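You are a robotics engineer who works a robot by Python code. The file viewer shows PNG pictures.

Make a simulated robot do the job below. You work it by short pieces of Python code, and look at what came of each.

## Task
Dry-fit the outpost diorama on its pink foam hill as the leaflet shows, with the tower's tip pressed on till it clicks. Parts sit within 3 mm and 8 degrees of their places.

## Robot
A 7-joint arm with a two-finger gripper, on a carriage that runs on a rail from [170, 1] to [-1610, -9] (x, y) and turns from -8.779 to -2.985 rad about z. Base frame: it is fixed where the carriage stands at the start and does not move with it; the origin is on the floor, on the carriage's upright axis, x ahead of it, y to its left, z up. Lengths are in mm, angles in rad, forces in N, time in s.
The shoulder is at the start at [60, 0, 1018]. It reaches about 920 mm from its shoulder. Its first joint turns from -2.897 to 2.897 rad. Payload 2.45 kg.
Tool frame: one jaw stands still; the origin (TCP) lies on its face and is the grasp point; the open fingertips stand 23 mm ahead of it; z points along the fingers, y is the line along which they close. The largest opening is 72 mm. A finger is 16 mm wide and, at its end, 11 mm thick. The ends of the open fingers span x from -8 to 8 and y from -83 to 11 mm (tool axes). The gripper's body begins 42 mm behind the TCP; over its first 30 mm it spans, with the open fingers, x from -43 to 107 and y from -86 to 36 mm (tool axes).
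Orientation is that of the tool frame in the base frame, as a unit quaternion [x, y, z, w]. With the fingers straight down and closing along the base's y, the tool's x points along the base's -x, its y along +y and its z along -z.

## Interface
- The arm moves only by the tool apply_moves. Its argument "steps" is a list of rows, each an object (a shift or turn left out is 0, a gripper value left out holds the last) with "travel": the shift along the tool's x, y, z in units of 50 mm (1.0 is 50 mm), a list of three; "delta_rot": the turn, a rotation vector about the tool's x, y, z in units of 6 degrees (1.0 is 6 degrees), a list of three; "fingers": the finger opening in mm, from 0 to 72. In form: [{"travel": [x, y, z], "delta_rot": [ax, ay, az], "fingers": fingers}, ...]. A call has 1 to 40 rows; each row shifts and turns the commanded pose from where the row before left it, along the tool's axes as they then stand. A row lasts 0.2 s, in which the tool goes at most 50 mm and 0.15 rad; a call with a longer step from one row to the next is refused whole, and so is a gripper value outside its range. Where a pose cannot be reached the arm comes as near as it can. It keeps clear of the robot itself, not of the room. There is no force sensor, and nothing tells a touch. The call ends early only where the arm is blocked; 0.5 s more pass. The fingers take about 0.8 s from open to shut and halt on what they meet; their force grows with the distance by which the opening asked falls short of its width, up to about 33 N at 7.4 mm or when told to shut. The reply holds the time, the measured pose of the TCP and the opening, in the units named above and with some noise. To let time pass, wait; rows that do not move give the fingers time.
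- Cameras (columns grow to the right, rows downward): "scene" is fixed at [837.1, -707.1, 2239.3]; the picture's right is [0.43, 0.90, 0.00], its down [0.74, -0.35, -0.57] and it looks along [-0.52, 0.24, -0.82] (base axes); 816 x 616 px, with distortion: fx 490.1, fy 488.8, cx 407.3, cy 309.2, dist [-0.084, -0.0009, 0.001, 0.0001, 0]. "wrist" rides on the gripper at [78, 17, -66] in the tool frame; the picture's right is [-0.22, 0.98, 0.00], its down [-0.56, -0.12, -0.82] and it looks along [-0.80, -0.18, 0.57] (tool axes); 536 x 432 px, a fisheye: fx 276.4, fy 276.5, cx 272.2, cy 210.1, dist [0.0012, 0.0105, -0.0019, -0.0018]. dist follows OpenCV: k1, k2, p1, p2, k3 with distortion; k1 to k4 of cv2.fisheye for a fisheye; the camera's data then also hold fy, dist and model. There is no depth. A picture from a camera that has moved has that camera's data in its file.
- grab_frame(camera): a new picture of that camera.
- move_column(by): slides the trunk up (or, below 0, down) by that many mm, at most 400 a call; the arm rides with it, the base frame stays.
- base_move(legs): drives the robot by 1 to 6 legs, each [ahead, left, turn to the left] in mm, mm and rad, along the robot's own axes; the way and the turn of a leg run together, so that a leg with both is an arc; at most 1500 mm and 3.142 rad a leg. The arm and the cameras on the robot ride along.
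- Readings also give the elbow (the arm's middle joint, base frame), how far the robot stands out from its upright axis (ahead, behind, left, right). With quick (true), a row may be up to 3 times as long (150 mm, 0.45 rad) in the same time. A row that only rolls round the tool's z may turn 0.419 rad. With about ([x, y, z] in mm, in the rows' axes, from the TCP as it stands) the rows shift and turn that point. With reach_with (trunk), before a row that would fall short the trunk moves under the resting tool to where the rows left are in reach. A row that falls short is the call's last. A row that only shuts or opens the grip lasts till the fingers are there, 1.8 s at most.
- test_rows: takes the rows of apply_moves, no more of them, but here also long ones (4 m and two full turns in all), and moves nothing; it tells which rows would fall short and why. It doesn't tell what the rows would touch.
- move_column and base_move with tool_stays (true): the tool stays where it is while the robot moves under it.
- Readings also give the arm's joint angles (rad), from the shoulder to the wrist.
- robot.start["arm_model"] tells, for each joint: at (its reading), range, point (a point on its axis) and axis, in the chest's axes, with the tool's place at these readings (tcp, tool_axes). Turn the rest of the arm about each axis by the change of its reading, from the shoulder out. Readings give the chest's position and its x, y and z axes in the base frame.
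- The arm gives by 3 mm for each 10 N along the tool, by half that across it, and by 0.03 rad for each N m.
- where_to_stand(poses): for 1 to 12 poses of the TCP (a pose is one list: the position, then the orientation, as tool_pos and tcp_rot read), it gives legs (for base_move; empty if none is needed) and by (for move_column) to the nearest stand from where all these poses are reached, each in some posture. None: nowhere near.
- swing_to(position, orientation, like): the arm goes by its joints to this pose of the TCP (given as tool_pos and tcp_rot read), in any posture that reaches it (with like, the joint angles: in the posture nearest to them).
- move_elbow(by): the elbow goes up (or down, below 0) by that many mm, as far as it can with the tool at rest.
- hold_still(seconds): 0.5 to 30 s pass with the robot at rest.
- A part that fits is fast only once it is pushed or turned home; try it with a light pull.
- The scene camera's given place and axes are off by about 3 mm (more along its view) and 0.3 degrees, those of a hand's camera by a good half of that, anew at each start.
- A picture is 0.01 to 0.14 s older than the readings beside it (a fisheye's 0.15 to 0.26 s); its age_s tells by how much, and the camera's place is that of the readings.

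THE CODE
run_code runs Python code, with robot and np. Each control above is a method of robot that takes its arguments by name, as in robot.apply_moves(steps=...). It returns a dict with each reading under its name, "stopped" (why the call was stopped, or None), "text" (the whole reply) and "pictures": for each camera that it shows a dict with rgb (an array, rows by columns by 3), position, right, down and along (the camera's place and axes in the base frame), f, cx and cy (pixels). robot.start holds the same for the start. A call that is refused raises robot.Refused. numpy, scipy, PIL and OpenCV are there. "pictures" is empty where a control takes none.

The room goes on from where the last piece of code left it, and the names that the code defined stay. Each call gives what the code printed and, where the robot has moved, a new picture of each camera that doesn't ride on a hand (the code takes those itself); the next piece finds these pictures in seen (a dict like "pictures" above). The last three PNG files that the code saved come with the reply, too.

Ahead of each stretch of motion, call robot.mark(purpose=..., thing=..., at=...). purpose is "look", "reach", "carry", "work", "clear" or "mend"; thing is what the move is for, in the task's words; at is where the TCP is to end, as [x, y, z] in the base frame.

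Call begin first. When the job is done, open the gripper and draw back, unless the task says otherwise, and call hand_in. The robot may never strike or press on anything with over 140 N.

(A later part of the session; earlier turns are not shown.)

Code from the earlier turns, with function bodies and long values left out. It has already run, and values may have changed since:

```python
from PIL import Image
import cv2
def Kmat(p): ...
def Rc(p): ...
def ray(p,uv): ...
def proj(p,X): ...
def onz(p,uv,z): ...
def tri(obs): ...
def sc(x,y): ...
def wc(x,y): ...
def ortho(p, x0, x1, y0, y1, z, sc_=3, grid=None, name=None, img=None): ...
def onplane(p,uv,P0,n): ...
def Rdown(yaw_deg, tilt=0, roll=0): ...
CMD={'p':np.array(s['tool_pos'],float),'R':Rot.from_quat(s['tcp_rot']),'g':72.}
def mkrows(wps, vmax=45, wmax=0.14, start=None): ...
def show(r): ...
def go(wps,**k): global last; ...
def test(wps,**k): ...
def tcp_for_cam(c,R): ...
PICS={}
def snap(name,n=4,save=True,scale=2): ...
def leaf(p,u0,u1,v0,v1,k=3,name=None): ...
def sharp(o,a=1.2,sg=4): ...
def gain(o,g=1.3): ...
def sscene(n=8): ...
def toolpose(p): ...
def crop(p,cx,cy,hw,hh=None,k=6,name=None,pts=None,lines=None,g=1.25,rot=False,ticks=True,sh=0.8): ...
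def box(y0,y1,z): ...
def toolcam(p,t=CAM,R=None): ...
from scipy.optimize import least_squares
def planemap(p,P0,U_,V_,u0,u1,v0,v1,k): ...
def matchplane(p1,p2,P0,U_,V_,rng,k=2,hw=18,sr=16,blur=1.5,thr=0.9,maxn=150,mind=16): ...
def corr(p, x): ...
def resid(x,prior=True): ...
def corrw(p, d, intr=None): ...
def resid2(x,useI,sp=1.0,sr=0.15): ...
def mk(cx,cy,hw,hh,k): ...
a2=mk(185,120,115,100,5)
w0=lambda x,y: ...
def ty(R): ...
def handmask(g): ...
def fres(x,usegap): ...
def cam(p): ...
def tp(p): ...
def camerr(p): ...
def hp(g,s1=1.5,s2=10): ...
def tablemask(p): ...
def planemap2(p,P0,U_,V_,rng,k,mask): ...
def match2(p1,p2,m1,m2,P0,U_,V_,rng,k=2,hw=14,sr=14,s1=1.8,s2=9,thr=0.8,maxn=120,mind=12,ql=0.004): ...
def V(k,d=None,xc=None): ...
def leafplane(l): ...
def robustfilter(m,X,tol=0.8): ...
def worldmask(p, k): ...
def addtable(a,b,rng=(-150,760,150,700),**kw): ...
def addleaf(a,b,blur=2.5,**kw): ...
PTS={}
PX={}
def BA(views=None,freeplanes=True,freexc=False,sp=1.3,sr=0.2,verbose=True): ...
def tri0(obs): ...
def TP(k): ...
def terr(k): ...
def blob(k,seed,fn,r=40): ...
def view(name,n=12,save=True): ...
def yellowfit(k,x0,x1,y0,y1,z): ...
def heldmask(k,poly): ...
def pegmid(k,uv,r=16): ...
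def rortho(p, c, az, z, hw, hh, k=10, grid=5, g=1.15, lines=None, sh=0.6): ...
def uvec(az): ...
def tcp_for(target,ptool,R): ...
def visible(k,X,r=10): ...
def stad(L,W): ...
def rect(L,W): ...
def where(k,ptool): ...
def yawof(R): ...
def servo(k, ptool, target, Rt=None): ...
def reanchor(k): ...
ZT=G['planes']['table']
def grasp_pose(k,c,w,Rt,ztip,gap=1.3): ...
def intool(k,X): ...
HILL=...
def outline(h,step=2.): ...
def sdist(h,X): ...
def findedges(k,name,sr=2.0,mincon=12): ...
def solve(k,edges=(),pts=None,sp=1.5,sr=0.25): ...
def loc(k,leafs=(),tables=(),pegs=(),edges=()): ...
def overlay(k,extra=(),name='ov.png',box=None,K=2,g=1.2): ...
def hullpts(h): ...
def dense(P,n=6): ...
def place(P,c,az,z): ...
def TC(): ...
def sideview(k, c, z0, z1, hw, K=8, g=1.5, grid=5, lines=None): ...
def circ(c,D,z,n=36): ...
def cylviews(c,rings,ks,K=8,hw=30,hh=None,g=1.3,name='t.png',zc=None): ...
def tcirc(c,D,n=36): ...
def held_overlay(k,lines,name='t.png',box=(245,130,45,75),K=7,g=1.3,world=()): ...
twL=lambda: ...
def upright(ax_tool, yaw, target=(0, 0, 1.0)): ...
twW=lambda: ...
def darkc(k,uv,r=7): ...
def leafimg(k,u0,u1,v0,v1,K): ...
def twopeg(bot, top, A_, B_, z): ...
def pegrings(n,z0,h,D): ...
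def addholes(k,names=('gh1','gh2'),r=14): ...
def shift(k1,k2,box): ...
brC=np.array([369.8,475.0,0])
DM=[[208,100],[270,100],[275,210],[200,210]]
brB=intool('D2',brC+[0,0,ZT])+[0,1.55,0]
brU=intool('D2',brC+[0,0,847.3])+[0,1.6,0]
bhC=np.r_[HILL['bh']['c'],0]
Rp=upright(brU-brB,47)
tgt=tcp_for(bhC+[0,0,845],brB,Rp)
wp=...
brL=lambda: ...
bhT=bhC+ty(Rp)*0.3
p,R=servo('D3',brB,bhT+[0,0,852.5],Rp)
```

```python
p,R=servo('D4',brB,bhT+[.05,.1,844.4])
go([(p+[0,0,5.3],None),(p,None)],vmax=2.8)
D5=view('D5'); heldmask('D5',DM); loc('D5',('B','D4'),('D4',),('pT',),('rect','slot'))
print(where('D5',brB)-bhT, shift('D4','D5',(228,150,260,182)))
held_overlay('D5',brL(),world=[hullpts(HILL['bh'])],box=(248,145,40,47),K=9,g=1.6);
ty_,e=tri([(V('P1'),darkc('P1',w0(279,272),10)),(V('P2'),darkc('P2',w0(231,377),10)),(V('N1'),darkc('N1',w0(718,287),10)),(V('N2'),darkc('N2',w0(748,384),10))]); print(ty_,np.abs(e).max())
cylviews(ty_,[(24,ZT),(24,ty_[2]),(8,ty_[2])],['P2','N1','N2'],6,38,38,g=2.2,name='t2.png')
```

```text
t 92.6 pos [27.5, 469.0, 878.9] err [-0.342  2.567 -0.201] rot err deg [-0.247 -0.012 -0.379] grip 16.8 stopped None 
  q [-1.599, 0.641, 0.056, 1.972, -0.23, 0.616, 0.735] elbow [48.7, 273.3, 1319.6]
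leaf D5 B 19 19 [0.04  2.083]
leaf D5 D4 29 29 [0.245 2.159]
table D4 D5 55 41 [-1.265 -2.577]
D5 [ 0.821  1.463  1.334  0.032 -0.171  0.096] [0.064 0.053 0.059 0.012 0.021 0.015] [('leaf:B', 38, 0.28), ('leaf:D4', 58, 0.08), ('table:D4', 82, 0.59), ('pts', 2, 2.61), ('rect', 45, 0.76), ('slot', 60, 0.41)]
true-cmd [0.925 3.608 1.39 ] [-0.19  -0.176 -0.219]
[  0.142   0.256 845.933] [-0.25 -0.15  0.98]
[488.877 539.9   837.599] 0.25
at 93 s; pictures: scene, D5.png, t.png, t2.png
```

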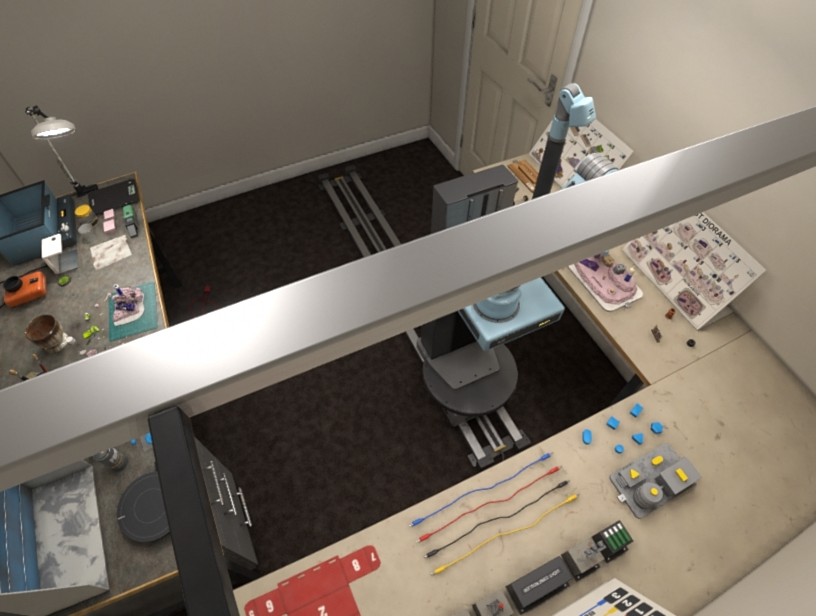

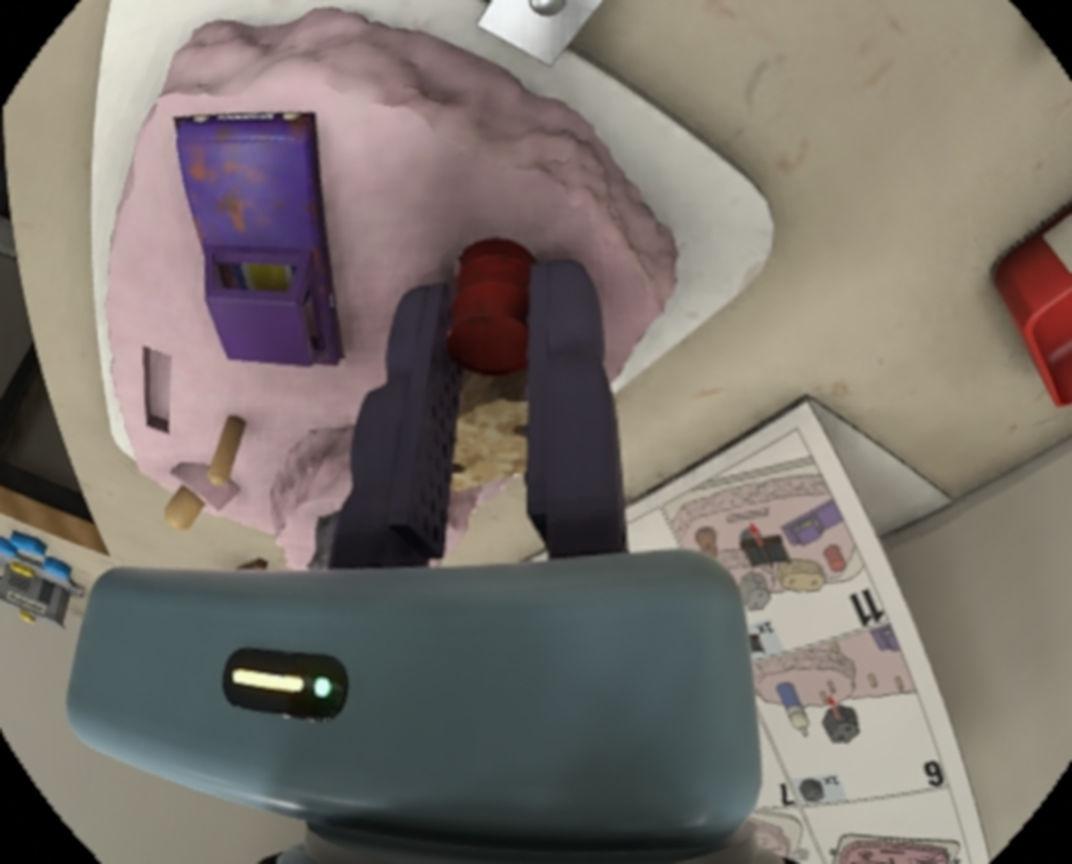

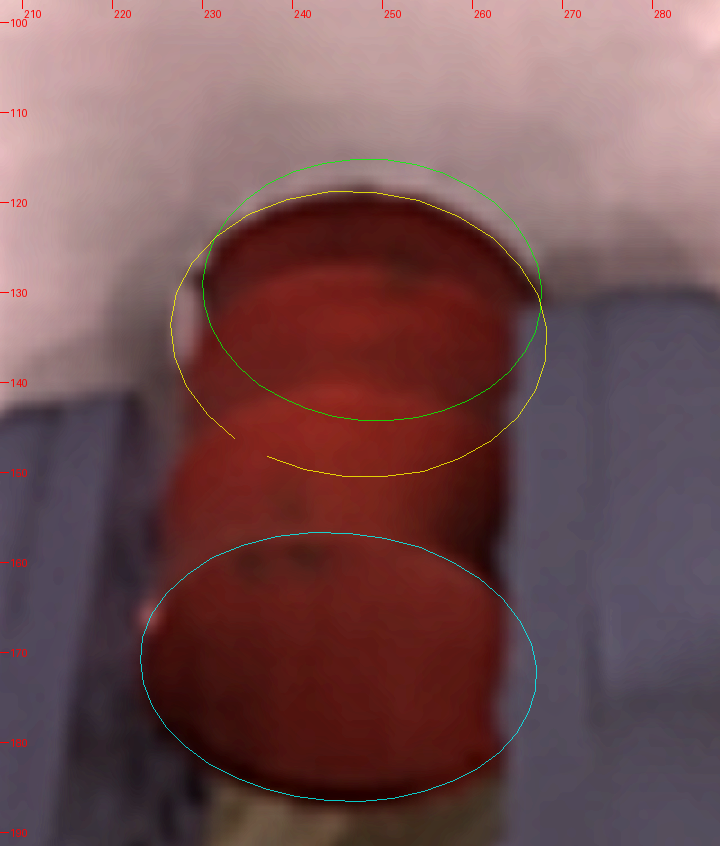

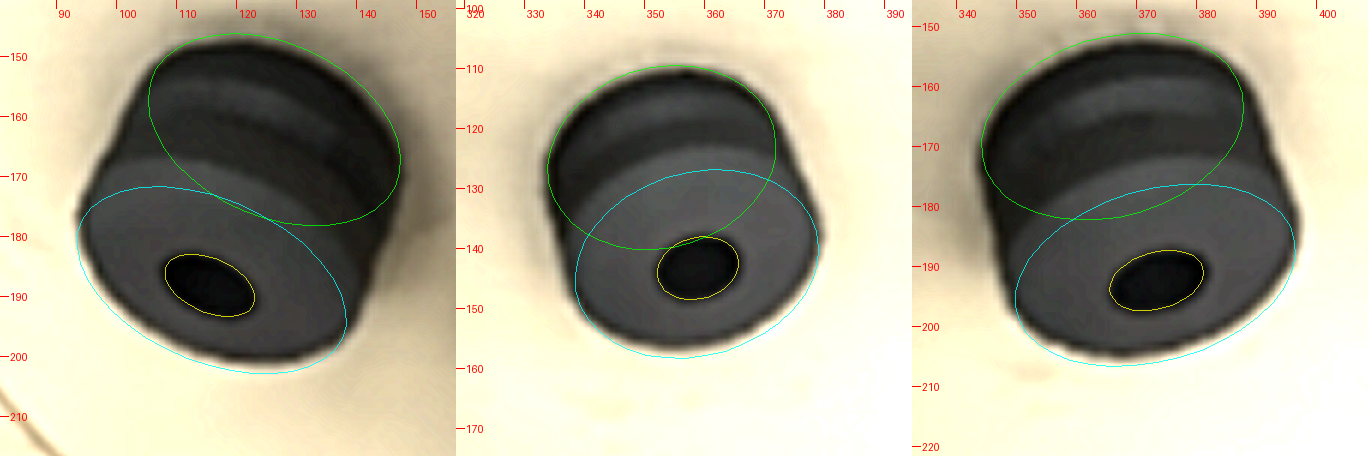

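```python
reanchor('D5'); p0=CMD['p'].copy(); yv=ty(CMD['R'])
robot.mark(purpose='clear',thing='red barrel',at=(p0+[0,0,55]).tolist())
go([(None,None,24),(p0+yv*2.5+[0,0,6],None),(p0+yv*3+[0,0,50],None,None,23)])
D6=view('D6',save=False); loc('D6',('B','D3'),('D3',),('pT',),('rect','slot')); reanchor('D6')
cylviews(bhT,[(18.8,850),(17.4,872)],['D6'],9,36,42,g=1.3,name='c1.png')
tyC=np.array([488.9,539.9,0]); Rg=Rdown(85); pre=tyC+ty(Rg)*15.5+[0,0,882]
robot.mark(purpose='reach',thing='tyre stack',at=(pre*[1,1,0]+[0,0,848]).tolist())
go([((90,430,945),Rdown(54),35),((215,415,950),Rdown(66),35),((330,460,935),Rdown(76),35),(pre+[-14,-8,20],Rg,35),(pre,Rg,35,15)])
Y1=view('Y1'); loc('Y1',('C','P1'),('P1','P2','N1','N2'),(),())
cylviews(tyC,[(24.5,ZT+1.5),(24.5,836),(8,837.6)],['Y1'],10,36,36,g=2)
```

```text
t 94.1 pos [24.6, 470.1, 929.6] err [-1.984 -2.    -0.88 ] rot err deg [-0.057  0.164 -0.161] grip 24.3 stopped None 
  q [-1.599, 0.548, 0.065, 1.941, -0.26, 0.763, 0.691] elbow [49.0, 243.9, 1345.9]
leaf D6 B 29 29 [-0.623 -1.928]
leaf D6 D3 42 42 [-0.566 -1.622]
table D3 D6 51 31 [0.617 0.234]
D6 [ 0.148  0.362 -2.76   0.175 -0.076  0.02 ] [0.075 0.072 0.081 0.016 0.023 0.015] [('leaf:B', 58, 0.17), ('leaf:D3', 84, 0.1), ('table:D3', 62, 0.91), ('pts', 2, 0.51), ('rect', 66, 0.53), ('slot', 60, 0.22)]
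true-cmd [-0.957 -1.499 -1.708] [ 0.1    0.001 -0.046]
t 97.4 pos [474.9, 542.2, 880.3] err [ 1.441  0.949 -1.7  ] rot err deg [-0.077  0.084 -0.106] grip 34.8 stopped None 
  q [-0.836, 1.089, 0.199, 0.962, -0.56, 1.309, -0.831] elbow [308.1, 285.8, 1174.0]
leaf Y1 C 37 37 [ 0.401 -1.056]
leaf Y1 P1 7 7 [ 0.047 -1.273]
table P1 Y1 15 11 [-0.582  1.493]
table P2 Y1 20 14 [-0.107  1.703]
table N1 Y1 26 18 [-0.404  1.549]
table N2 Y1 29 18 [-0.492  1.264]
Y1 [ 0.598 -0.834 -0.032 -0.2   -0.031  0.015] [0.067 0.065 0.072 0.03  0.017 0.015] [('leaf:C', 74, 0.44), ('leaf:P1', 14, 0.75), ('table:P1', 22, 0.97), ('table:P2', 28, 0.9), ('table:N1', 36, 1.02), ('table:N2', 36, 1.15)]
true-cmd [ 1.62  -0.409 -1.029] [-0.185  0.141 -0.083]
at 97 s; pictures: scene, c1.png, Y1.png, t.png
```

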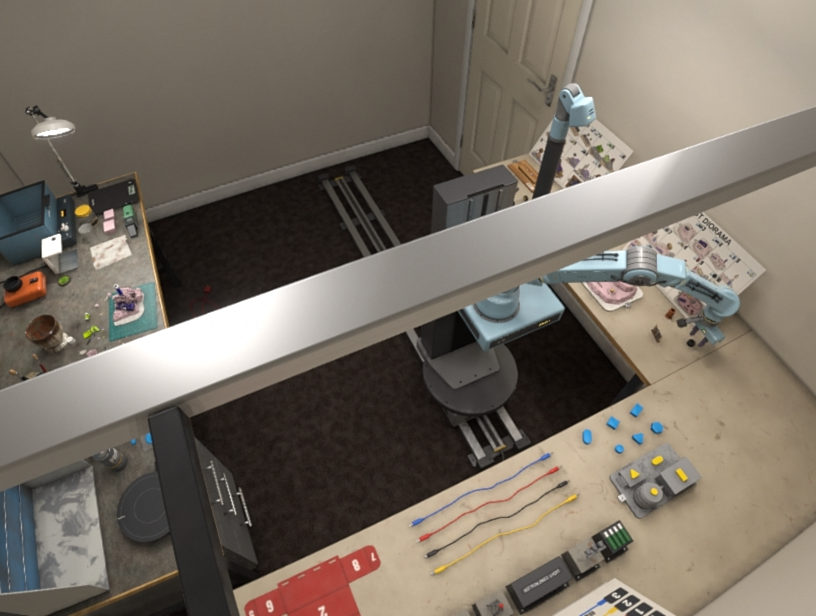

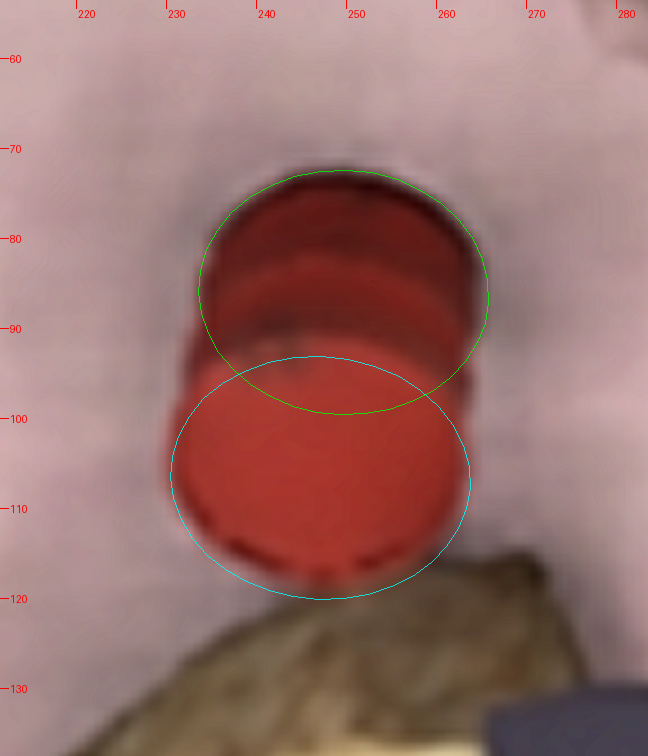

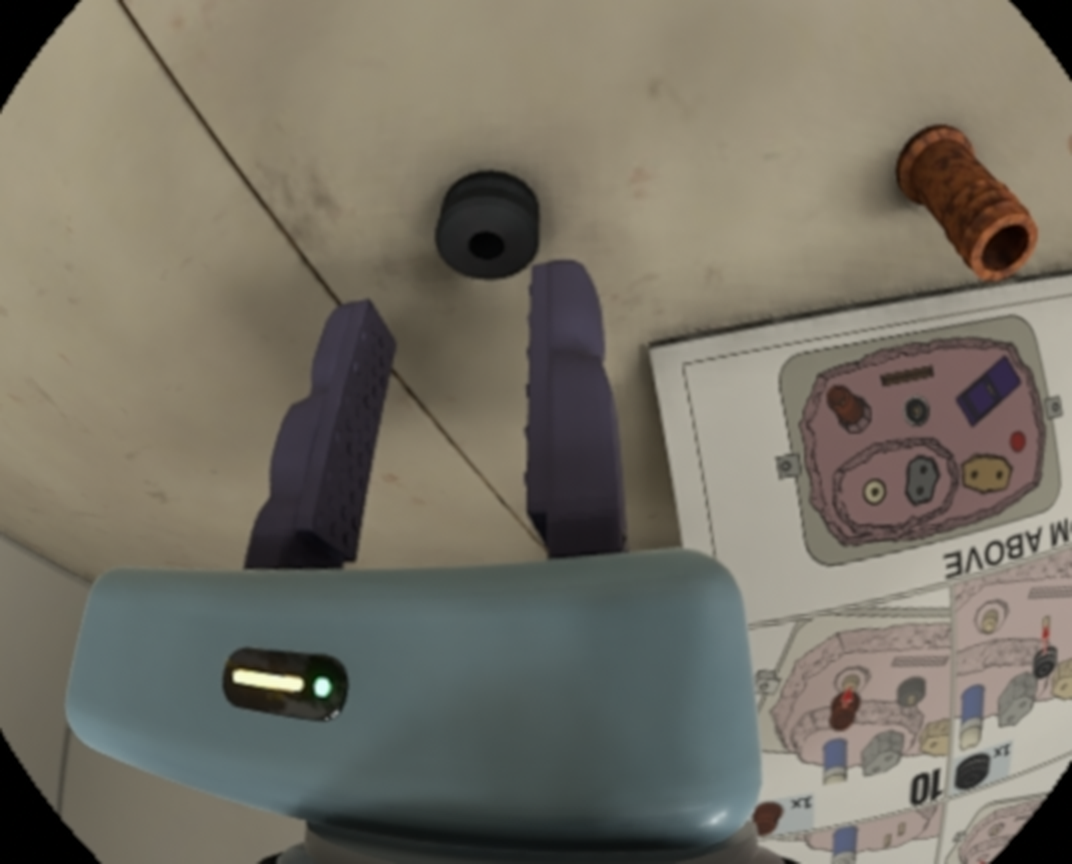

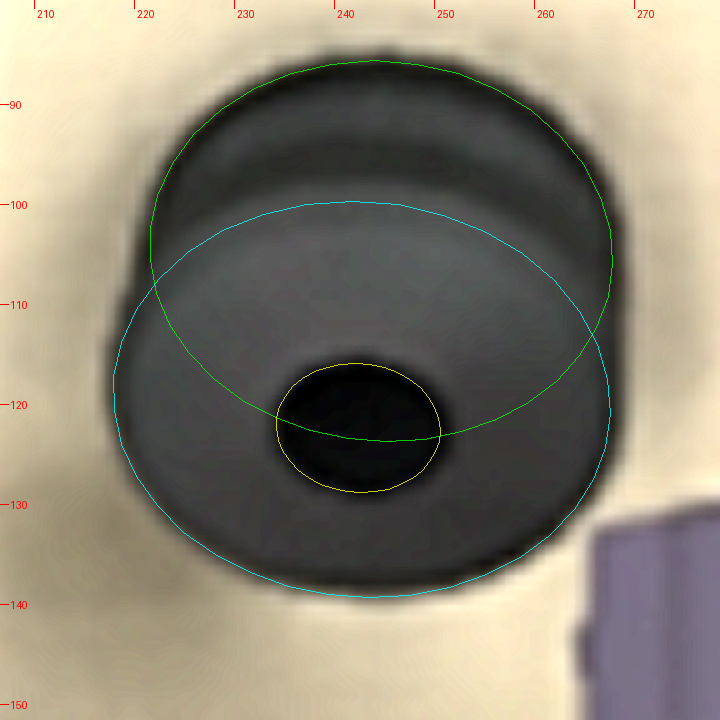

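```python
p,R=grasp_pose('Y1',tyC+[-.2,-.1,0],25.6,Rdown(85),ZT+2.3,gap=1.1)
go([(p+[0,0,17],R,None,18),(p,R,None,10),(None,None,21.5)])
Y2=view('Y2'); YM=[[190,108],[272,108],[275,205],[190,205]]; heldmask('Y2',YM); loc('Y2',('C','Y1'),('Y1',),(),())
cylviews(tyC,[(25.5,ZT+2),(25.5,835),(8.5,837.6)],['Y2'],10,42,42,g=2.6)
```

```text
t 99.0 pos [471.5, 541.8, 847.7] err [-0.887  0.306 -0.871] rot err deg [ 0.379  0.036 -0.273] grip 24.6 stopped None 
  q [-0.834, 1.124, 0.202, 0.997, -0.543, 1.215, -0.787] elbow [312.7, 284.8, 1158.0]
leaf Y2 C 32 32 [ 1.543 -0.302]
leaf Y2 Y1 42 42 [ 1.43  -0.193]
table Y1 Y2 34 23 [-2.892  0.581]
Y2 [ 1.767 -0.842  0.242 -0.056 -0.131  0.031] [0.079 0.054 0.111 0.041 0.018 0.02 ] [('leaf:C', 64, 0.48), ('leaf:Y1', 84, 0.22), ('table:Y1', 46, 0.89)]
true-cmd [ 0.028 -0.966 -1.043] [ 0.15   0.057 -0.17 ]
at 99 s; pictures: scene, Y2.png, t.png
```

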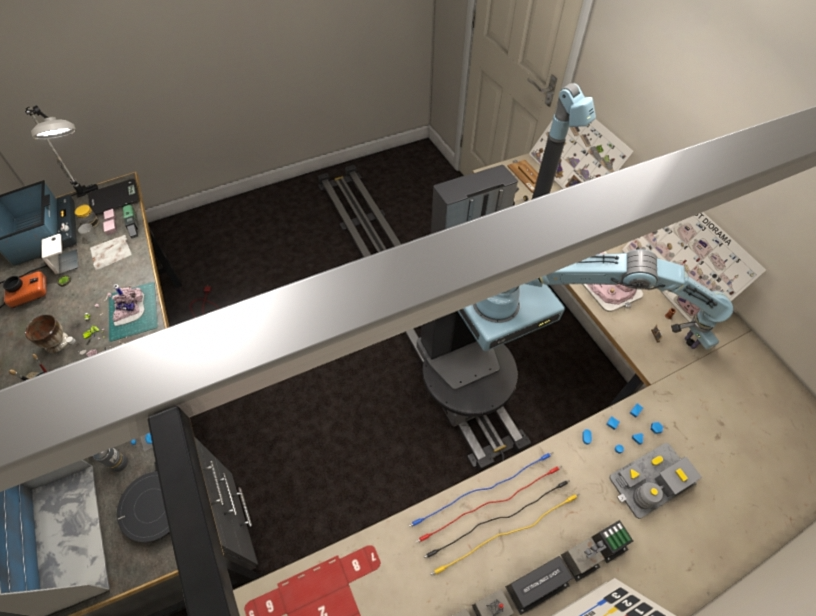

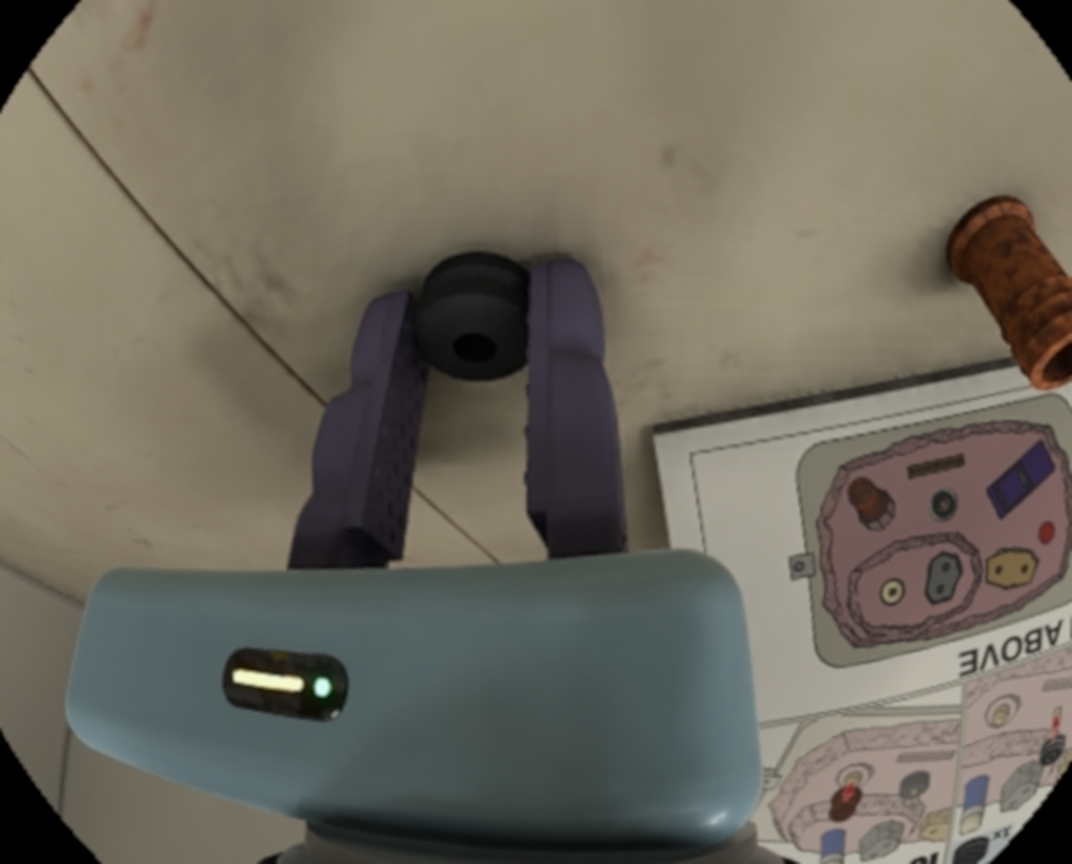

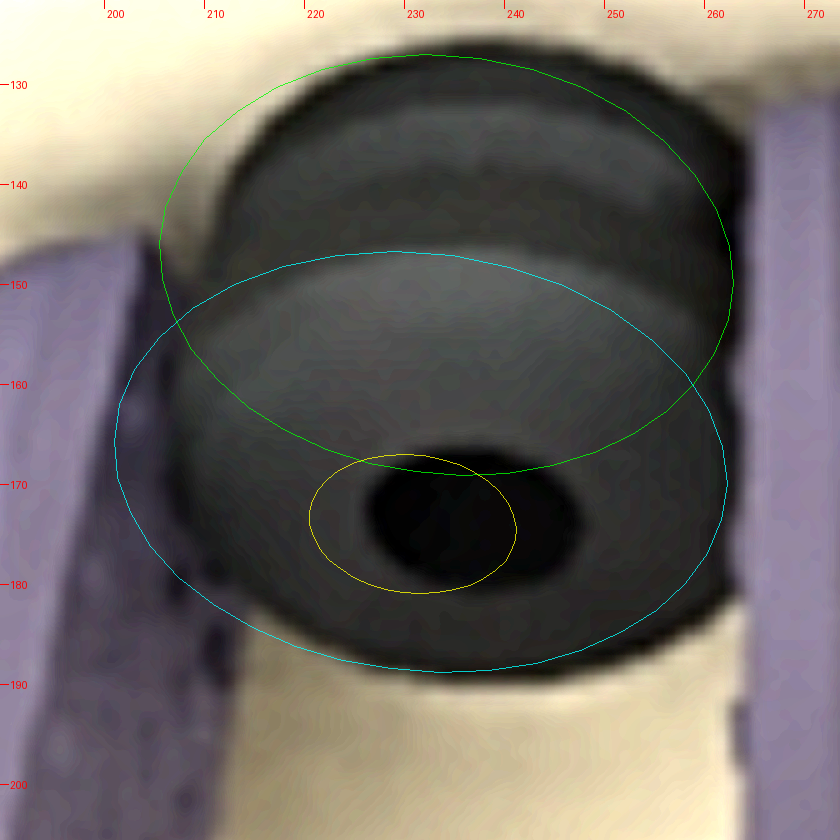

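```python
hc=onz(V('Y2'),[(237.0,173.4)],837.6)[0]; tyU=intool('Y2',hc); tyB=intool('Y2',[hc[0],hc[1],ZT]); print(tyU,tyB)
X,e=tri([(V(k),uv) for k,uv in PTS['pT'].items()]); print(X,PX['pT'],list(PTS['pT']),np.round(e,1).tolist())
pTC=np.r_[X[:2],0]; Rp=upright(tyU-tyB,90); tgt=tcp_for(pTC+[0,0,850],tyB,Rp); print(tgt)
reanchor('Y2')
wp=[(CMD['p']+[-2,-2,40],None,None,20),((420,505,925),None,None,40),((270,425,935),Rp),((160,414,932),Rp),(tgt+[3,0,47],Rp,None,35),(tgt+[0,0,39],Rp,None,10)]
test(wp)
robot.mark(purpose='carry',thing='tyre stack',at=tgt.tolist())
go(wp)
Y3=view('Y3'); heldmask('Y3',YM); loc('Y3',('B','C','A'),('A','T7'),(),('rect','slot'))
print(where('Y3',tyB)-pTC)
held_overlay('Y3',[tcirc(tyU,8.8),tcirc(tyB,8.8)],world=[circ(pTC,7,850),circ(pTC,4.5,873.3),hullpts(HILL['slot'])],box=(243,110,50,80),K=6,g=1.4);
```

```text
[ -0.961 -13.861   9.946] [ -0.862 -13.845  26.605]
[137.699 417.239 861.38 ] [137.565 417.113 860.937] ['A', 'H1', 'R3', 'R4', 'R5', 'R6', 'R7', 'D3', 'D4', 'D5', 'D6'] [[-0.3, 0.5], [0.3, 0.3], [-0.4, 0.5], [-0.4, 0.3], [-0.5, 0.6], [-0.4, 0.5], [-0.2, 0.0], [0.4, -0.8], [0.4, -0.8], [0.4, -0.7], [0.0, 0.3]]
[123.828 416.219 876.586]
14 every row is in reach
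t 102.2 pos [122.9, 415.3, 915.7] err [-0.928 -0.919  0.114] rot err deg [-0.016  0.379  0.163] grip 24.6 stopped None 
  q [-1.229, 0.501, 0.237, 2.128, -0.37, 0.614, -0.108] elbow [126.5, 219.2, 1358.6]
leaf Y3 B 0 0 
leaf Y3 C 5 0 
leaf Y3 A 19 14 [0.268 2.98 ]
table A Y3 16 14 [ 1.097 -1.272]
table T7 Y3 15 14 [ 1.305 -2.243]
Y3 [ 0.266 -0.36   2.911  0.072 -0.209  0.159] [0.092 0.065 0.104 0.028 0.021 0.015] [('leaf:A', 28, 0.59), ('table:A', 28, 1.32), ('table:T7', 28, 0.36), ('rect', 77, 0.33), ('slot', 60, 0.33)]
true-cmd [ 0.574 -0.619  2.328] [-0.006  0.249  0.252]
[  0.454  -0.561 891.268]
at 102 s; pictures: scene, Y3.png, t.png
```

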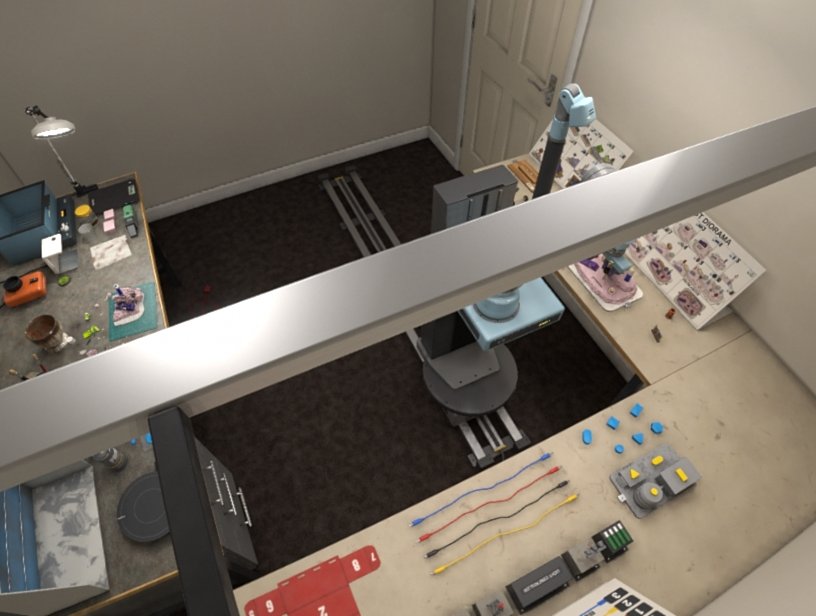

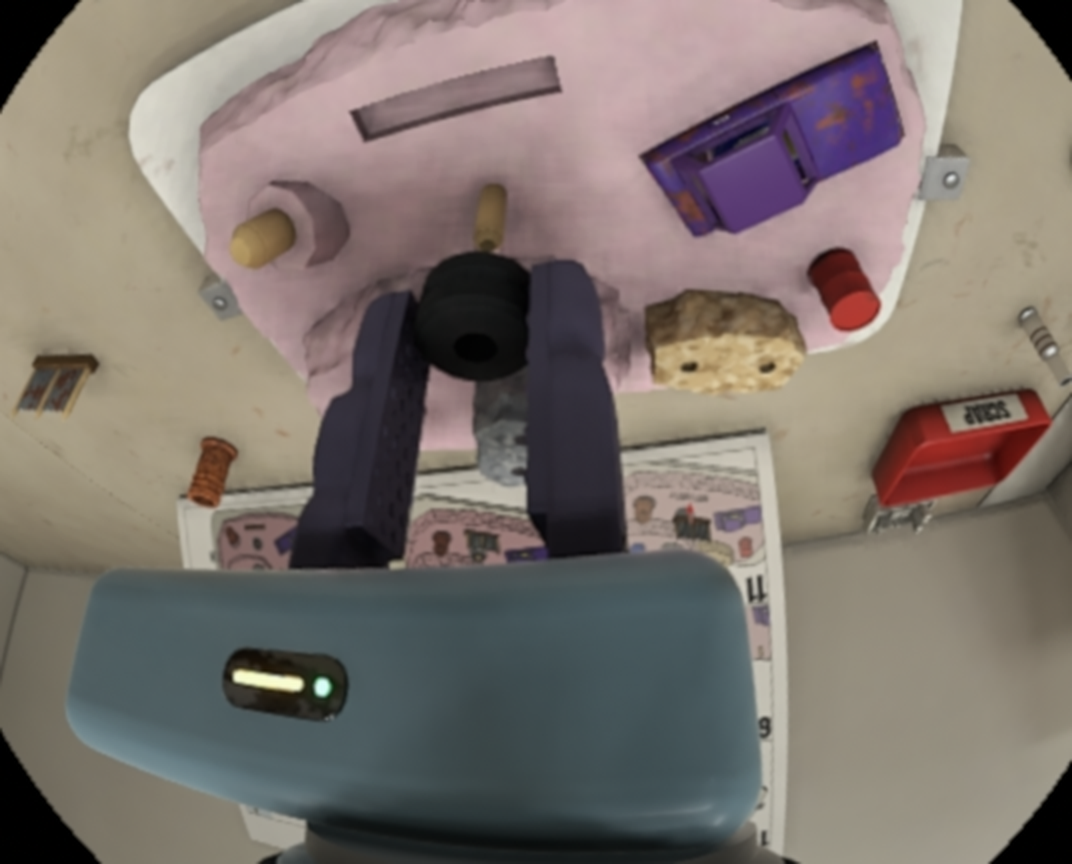

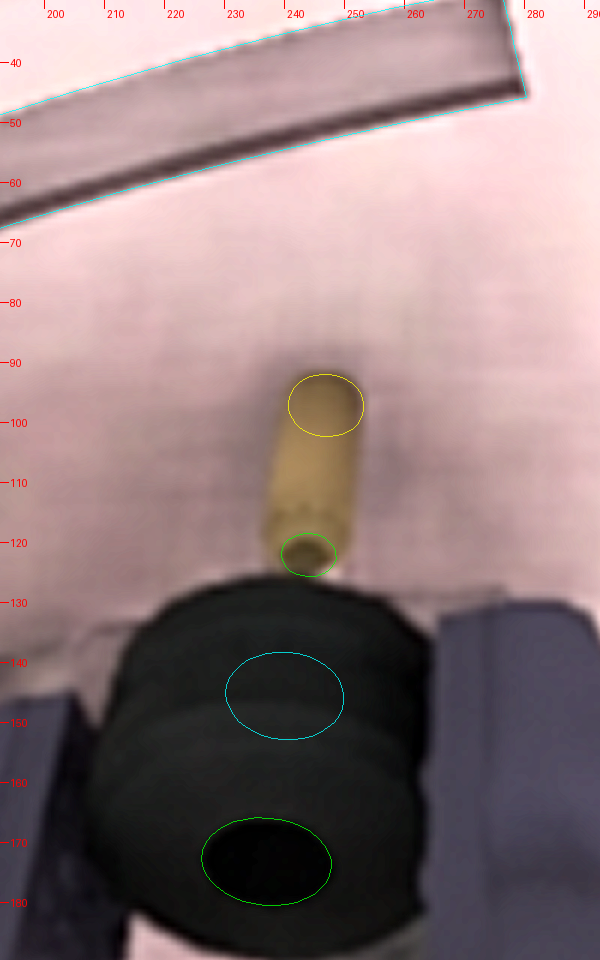

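```python
pTT=pTC+[.25,0,0]
p,R=servo('Y3',tyB,pTT+[0,0,867],Rp)
go([(p+[0,0,9],R,None,8),(p,R,None,4.6)])
Y4=view('Y4'); heldmask('Y4',YM); loc('Y4',('A','Y3'),('Y3',),(),('rect','slot'))
print(where('Y4',tyB)-pTT,darkc('Y4',(237,173.4),14),darkc('Y3',(237,173.4),14))
```

```text
t 103.2 pos [123.9, 416.7, 891.1] err [ 0.396 -0.138 -0.158] rot err deg [-0.266  0.223  0.413] grip 24.6 stopped None 
  q [-1.255, 0.552, 0.208, 2.136, -0.384, 0.55, -0.063] elbow [130.3, 234.4, 1344.0]
leaf Y4 A 3 0 
leaf Y4 Y3 8 0 
table Y3 Y4 8 7 [-1.126 -3.621]
Y4 [-0.076  1.355  2.887  0.122 -0.154  0.07 ] [0.132 0.148 0.115 0.074 0.039 0.026] [('table:Y3', 14, 0.45), ('rect', 77, 0.32), ('slot', 60, 0.34)]
true-cmd [0.748 0.18  3.547] [-0.162  0.077  0.422]
[  0.251   0.767 868.258] [237.828 174.292] [237.381 173.689]
at 103 s; pictures: scene, Y4.png
```

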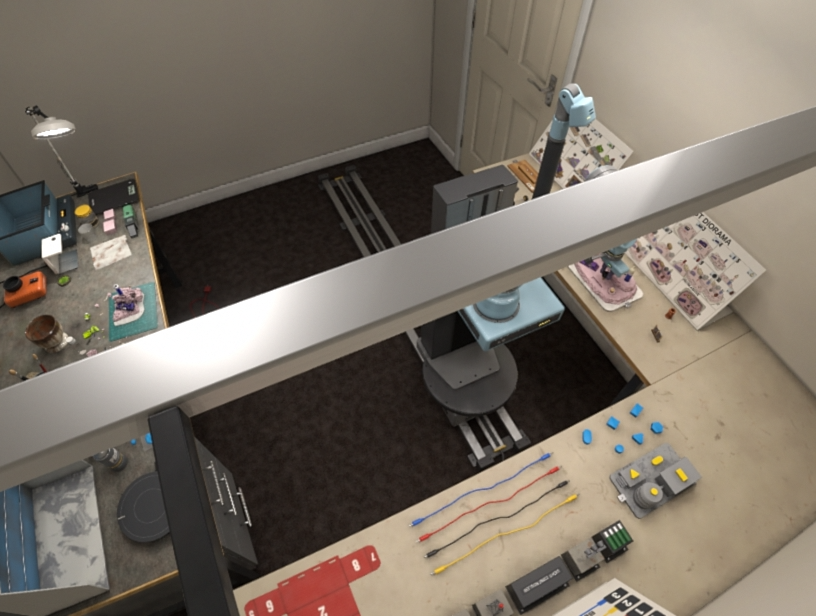

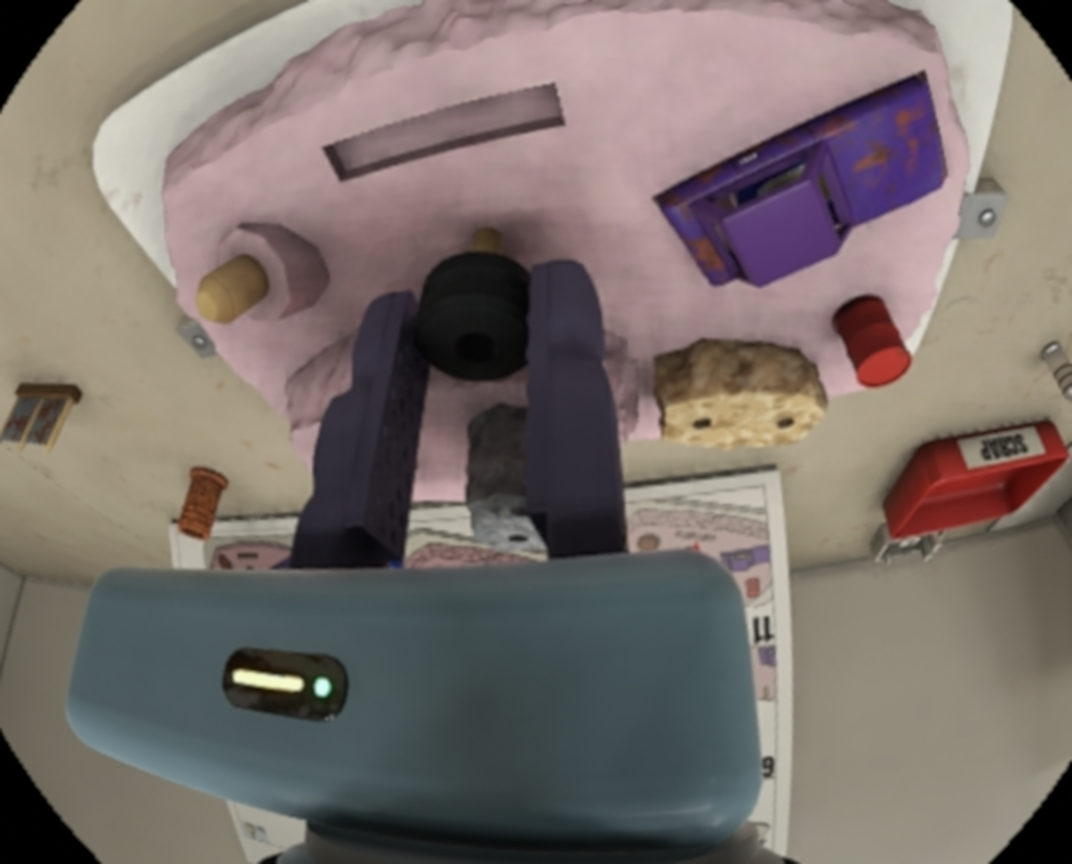

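```python
p,R=servo('Y4',tyB,pTT+[0,0,849.6],Rp)
go([(p+[0,0,14],None),(p,None)],vmax=5)
Y5=view('Y5',save=False); heldmask('Y5',YM); loc('Y5',(),('Y4',),(),('rect','slot'))
print(where('Y5',tyB)-pTT); crop(Y5,240,160,60,55,6,'c1.png',g=1.8)
ks=['Y5','Y4','Y3','K1','T1','D5']; ims=[]; cps={}
for k in ks:
    uv=proj(V(k),[202,400,864])[0]; ims.append(np.array(crop(PICS[k],uv[0],uv[1],44,38,5,g=1.2))); cps[k]=mk(uv[0],uv[1],44,38,5)
Image.fromarray(np.vstack([np.hstack(ims[:3]),np.hstack(ims[3:])])).save('t.png')
```

```text
t 104.3 pos [122.3, 416.3, 875.4] err [-1.03   0.261  2.761] rot err deg [-0.185  0.142  0.413] grip 24.6 stopped None 
  q [-1.271, 0.585, 0.19, 2.145, -0.387, 0.497, -0.031] elbow [128.6, 247.6, 1334.7]
table Y4 Y5 68 48 [-0.436 -1.272]
Y5 [-0.312  0.227  0.622  0.057 -0.111  0.122] [0.082 0.064 0.081 0.036 0.018 0.015] [('table:Y4', 96, 0.27), ('rect', 77, 0.33), ('slot', 58, 0.33)]
true-cmd [0.887 0.242 3.691] [-0.173  0.069  0.429]
[  0.219   0.028 849.785]
at 104 s; pictures: scene, c1.png, t.png
```

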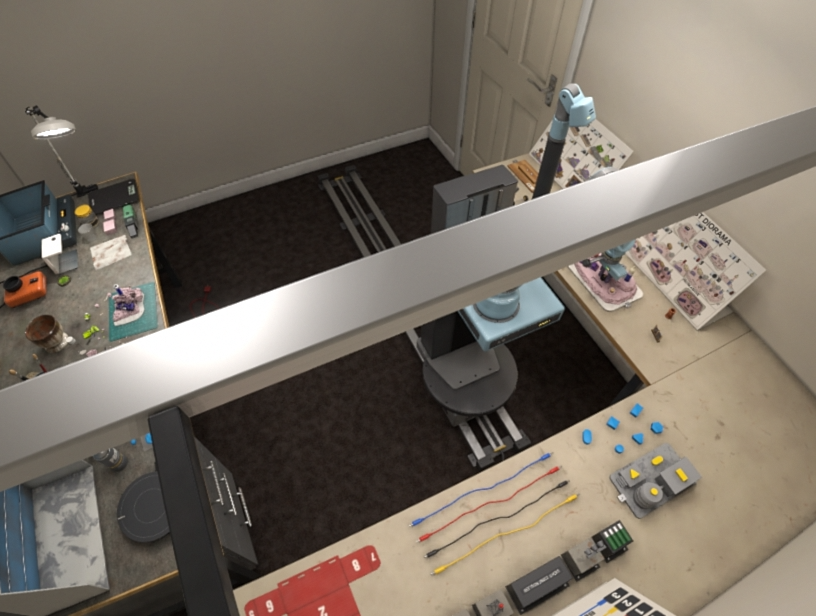

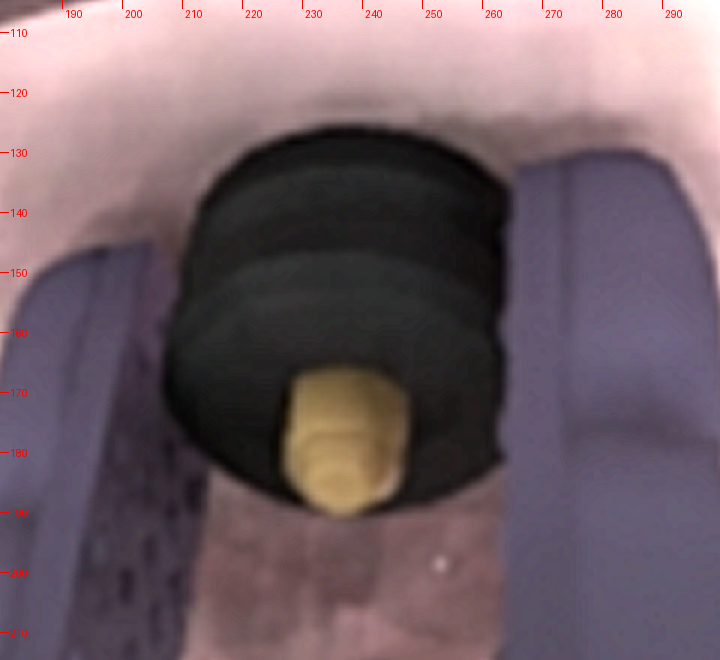

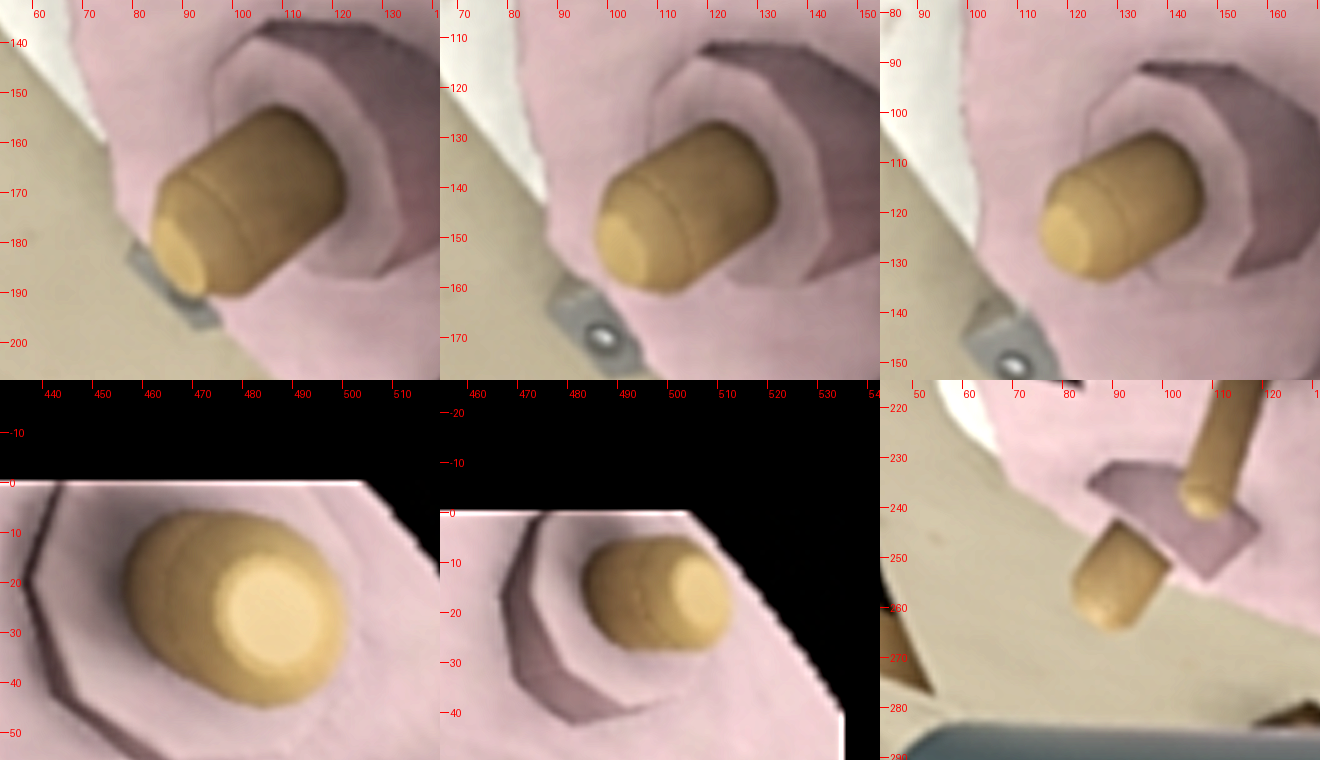

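```python
def silh(k,uv,fn,r=45,K=5):
    x0,y0=uv[0]-r,uv[1]-r
    f=cv2.warpAffine(PICS[k]['rgb'].astype(np.float32),np.array([[1/K,0,x0],[0,1/K,y0]]),(2*r*K,2*r*K),flags=cv2.INTER_CUBIC|cv2.WARP_INVERSE_MAP,borderMode=cv2.BORDER_CONSTANT)
    m=cv2.morphologyEx(fn(f).astype(np.uint8),cv2.MORPH_OPEN,np.ones((11,11),np.uint8)); n,l=cv2.connectedComponents(m)
    ys,xs=np.nonzero(l==l[r*K,r*K]); return np.c_[x0+xs/K,y0+ys/K]
pegfn=lambda f:((f[...,1]-f[...,2])/(f[...,1]+10)>0.19)
DIRS=np.c_[np.cos(np.arange(32)*np.pi/16),np.sin(np.arange(32)*np.pi/16)]
SS={}
for k in('Y3','Y4','Y5','K1','T1','A','H1'):
    uv=proj(V(k),[203,398,866])[0]; P=silh(k,uv,pegfn); SS[k]=(P@DIRS.T).max(0)
def axis(tilt,az): return np.sin(np.radians(tilt))*uvec(az)+[0,0,np.cos(np.radians(tilt))]
def ring(c,a,D,n=48):
    u=np.cross(a,[0.1,0.9,0.2]);u/=np.linalg.norm(u);v=np.cross(a,u);t=np.linspace(0,2*np.pi,n+1); return np.array(c)+D/2*(np.outer(np.cos(t),u)+np.outer(np.sin(t),v))
def pegmodel(x):
    a=axis(x[3],x[4]); B=x[:3]; return [ring(B,a,x[5]),ring(B+a*(x[6]-x[7]),a,x[5]),ring(B+a*x[6],a,x[8])]
def rs(x):
    M=np.vstack(pegmodel(x)); out=[]
    for k,sup in SS.items():
        e=(proj(V(k),M)@DIRS.T).max(0)+x[9]-sup
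        if k=='H1': e=e*(DIRS[:,0]>-0.6)
        out.append(e)
    return np.r_[np.concatenate(out),x[9]*2]
f=least_squares(rs,[199,405,857,30,-55,13,20,4,8,0],loss='soft_l1',f_scale=.4); SP=f.x; print(SP,np.sqrt(np.mean(f.fun**2)),np.sqrt(np.diag(np.linalg.inv(f.jac.T@f.jac)))*.5)
ks=['Y5','Y3','K1','A','H1','D5']; ims=[]
for k in ks:
    uv=proj(V(k),[202,400,864])[0]; ims.append(np.array(crop(PICS[k],uv[0],uv[1],36,32,6,g=1.2,lines=[proj(V(k),L) for L in pegmodel(SP)+[ring(SP[:3],axis(*SP[3:5]),26)]])))
Image.fromarray(np.vstack([np.hstack(ims[:3]),np.hstack(ims[3:])])).save('t.png')
pp_,e=tri([(V('A'),a2(821,922)),(V('P1'),w0(741,333)),(V('P2'),w0(780,465)),(V('P3'),w0(329,269)),(V('Y1'),w0(1004,247))]); print(pp_,np.abs(e).max())
Image.fromarray(np.hstack([sideview(k,pp_,808,872,17,10,g=1.6) for k in('P2','Y1','N2' if 0 else 'L2','R1')])).save('t2.png')
```

```text
[199.631 405.182 857.192  23.236 -58.104  13.202  16.991   3.596   7.921  -0.688] 0.31173010639048876 [0.074 0.07  0.119 0.422 1.396 0.204 0.294 0.332 0.604 0.161]
[363.566 551.328 858.51 ] 1.04
at 104 s; pictures: t.png, t2.png
```

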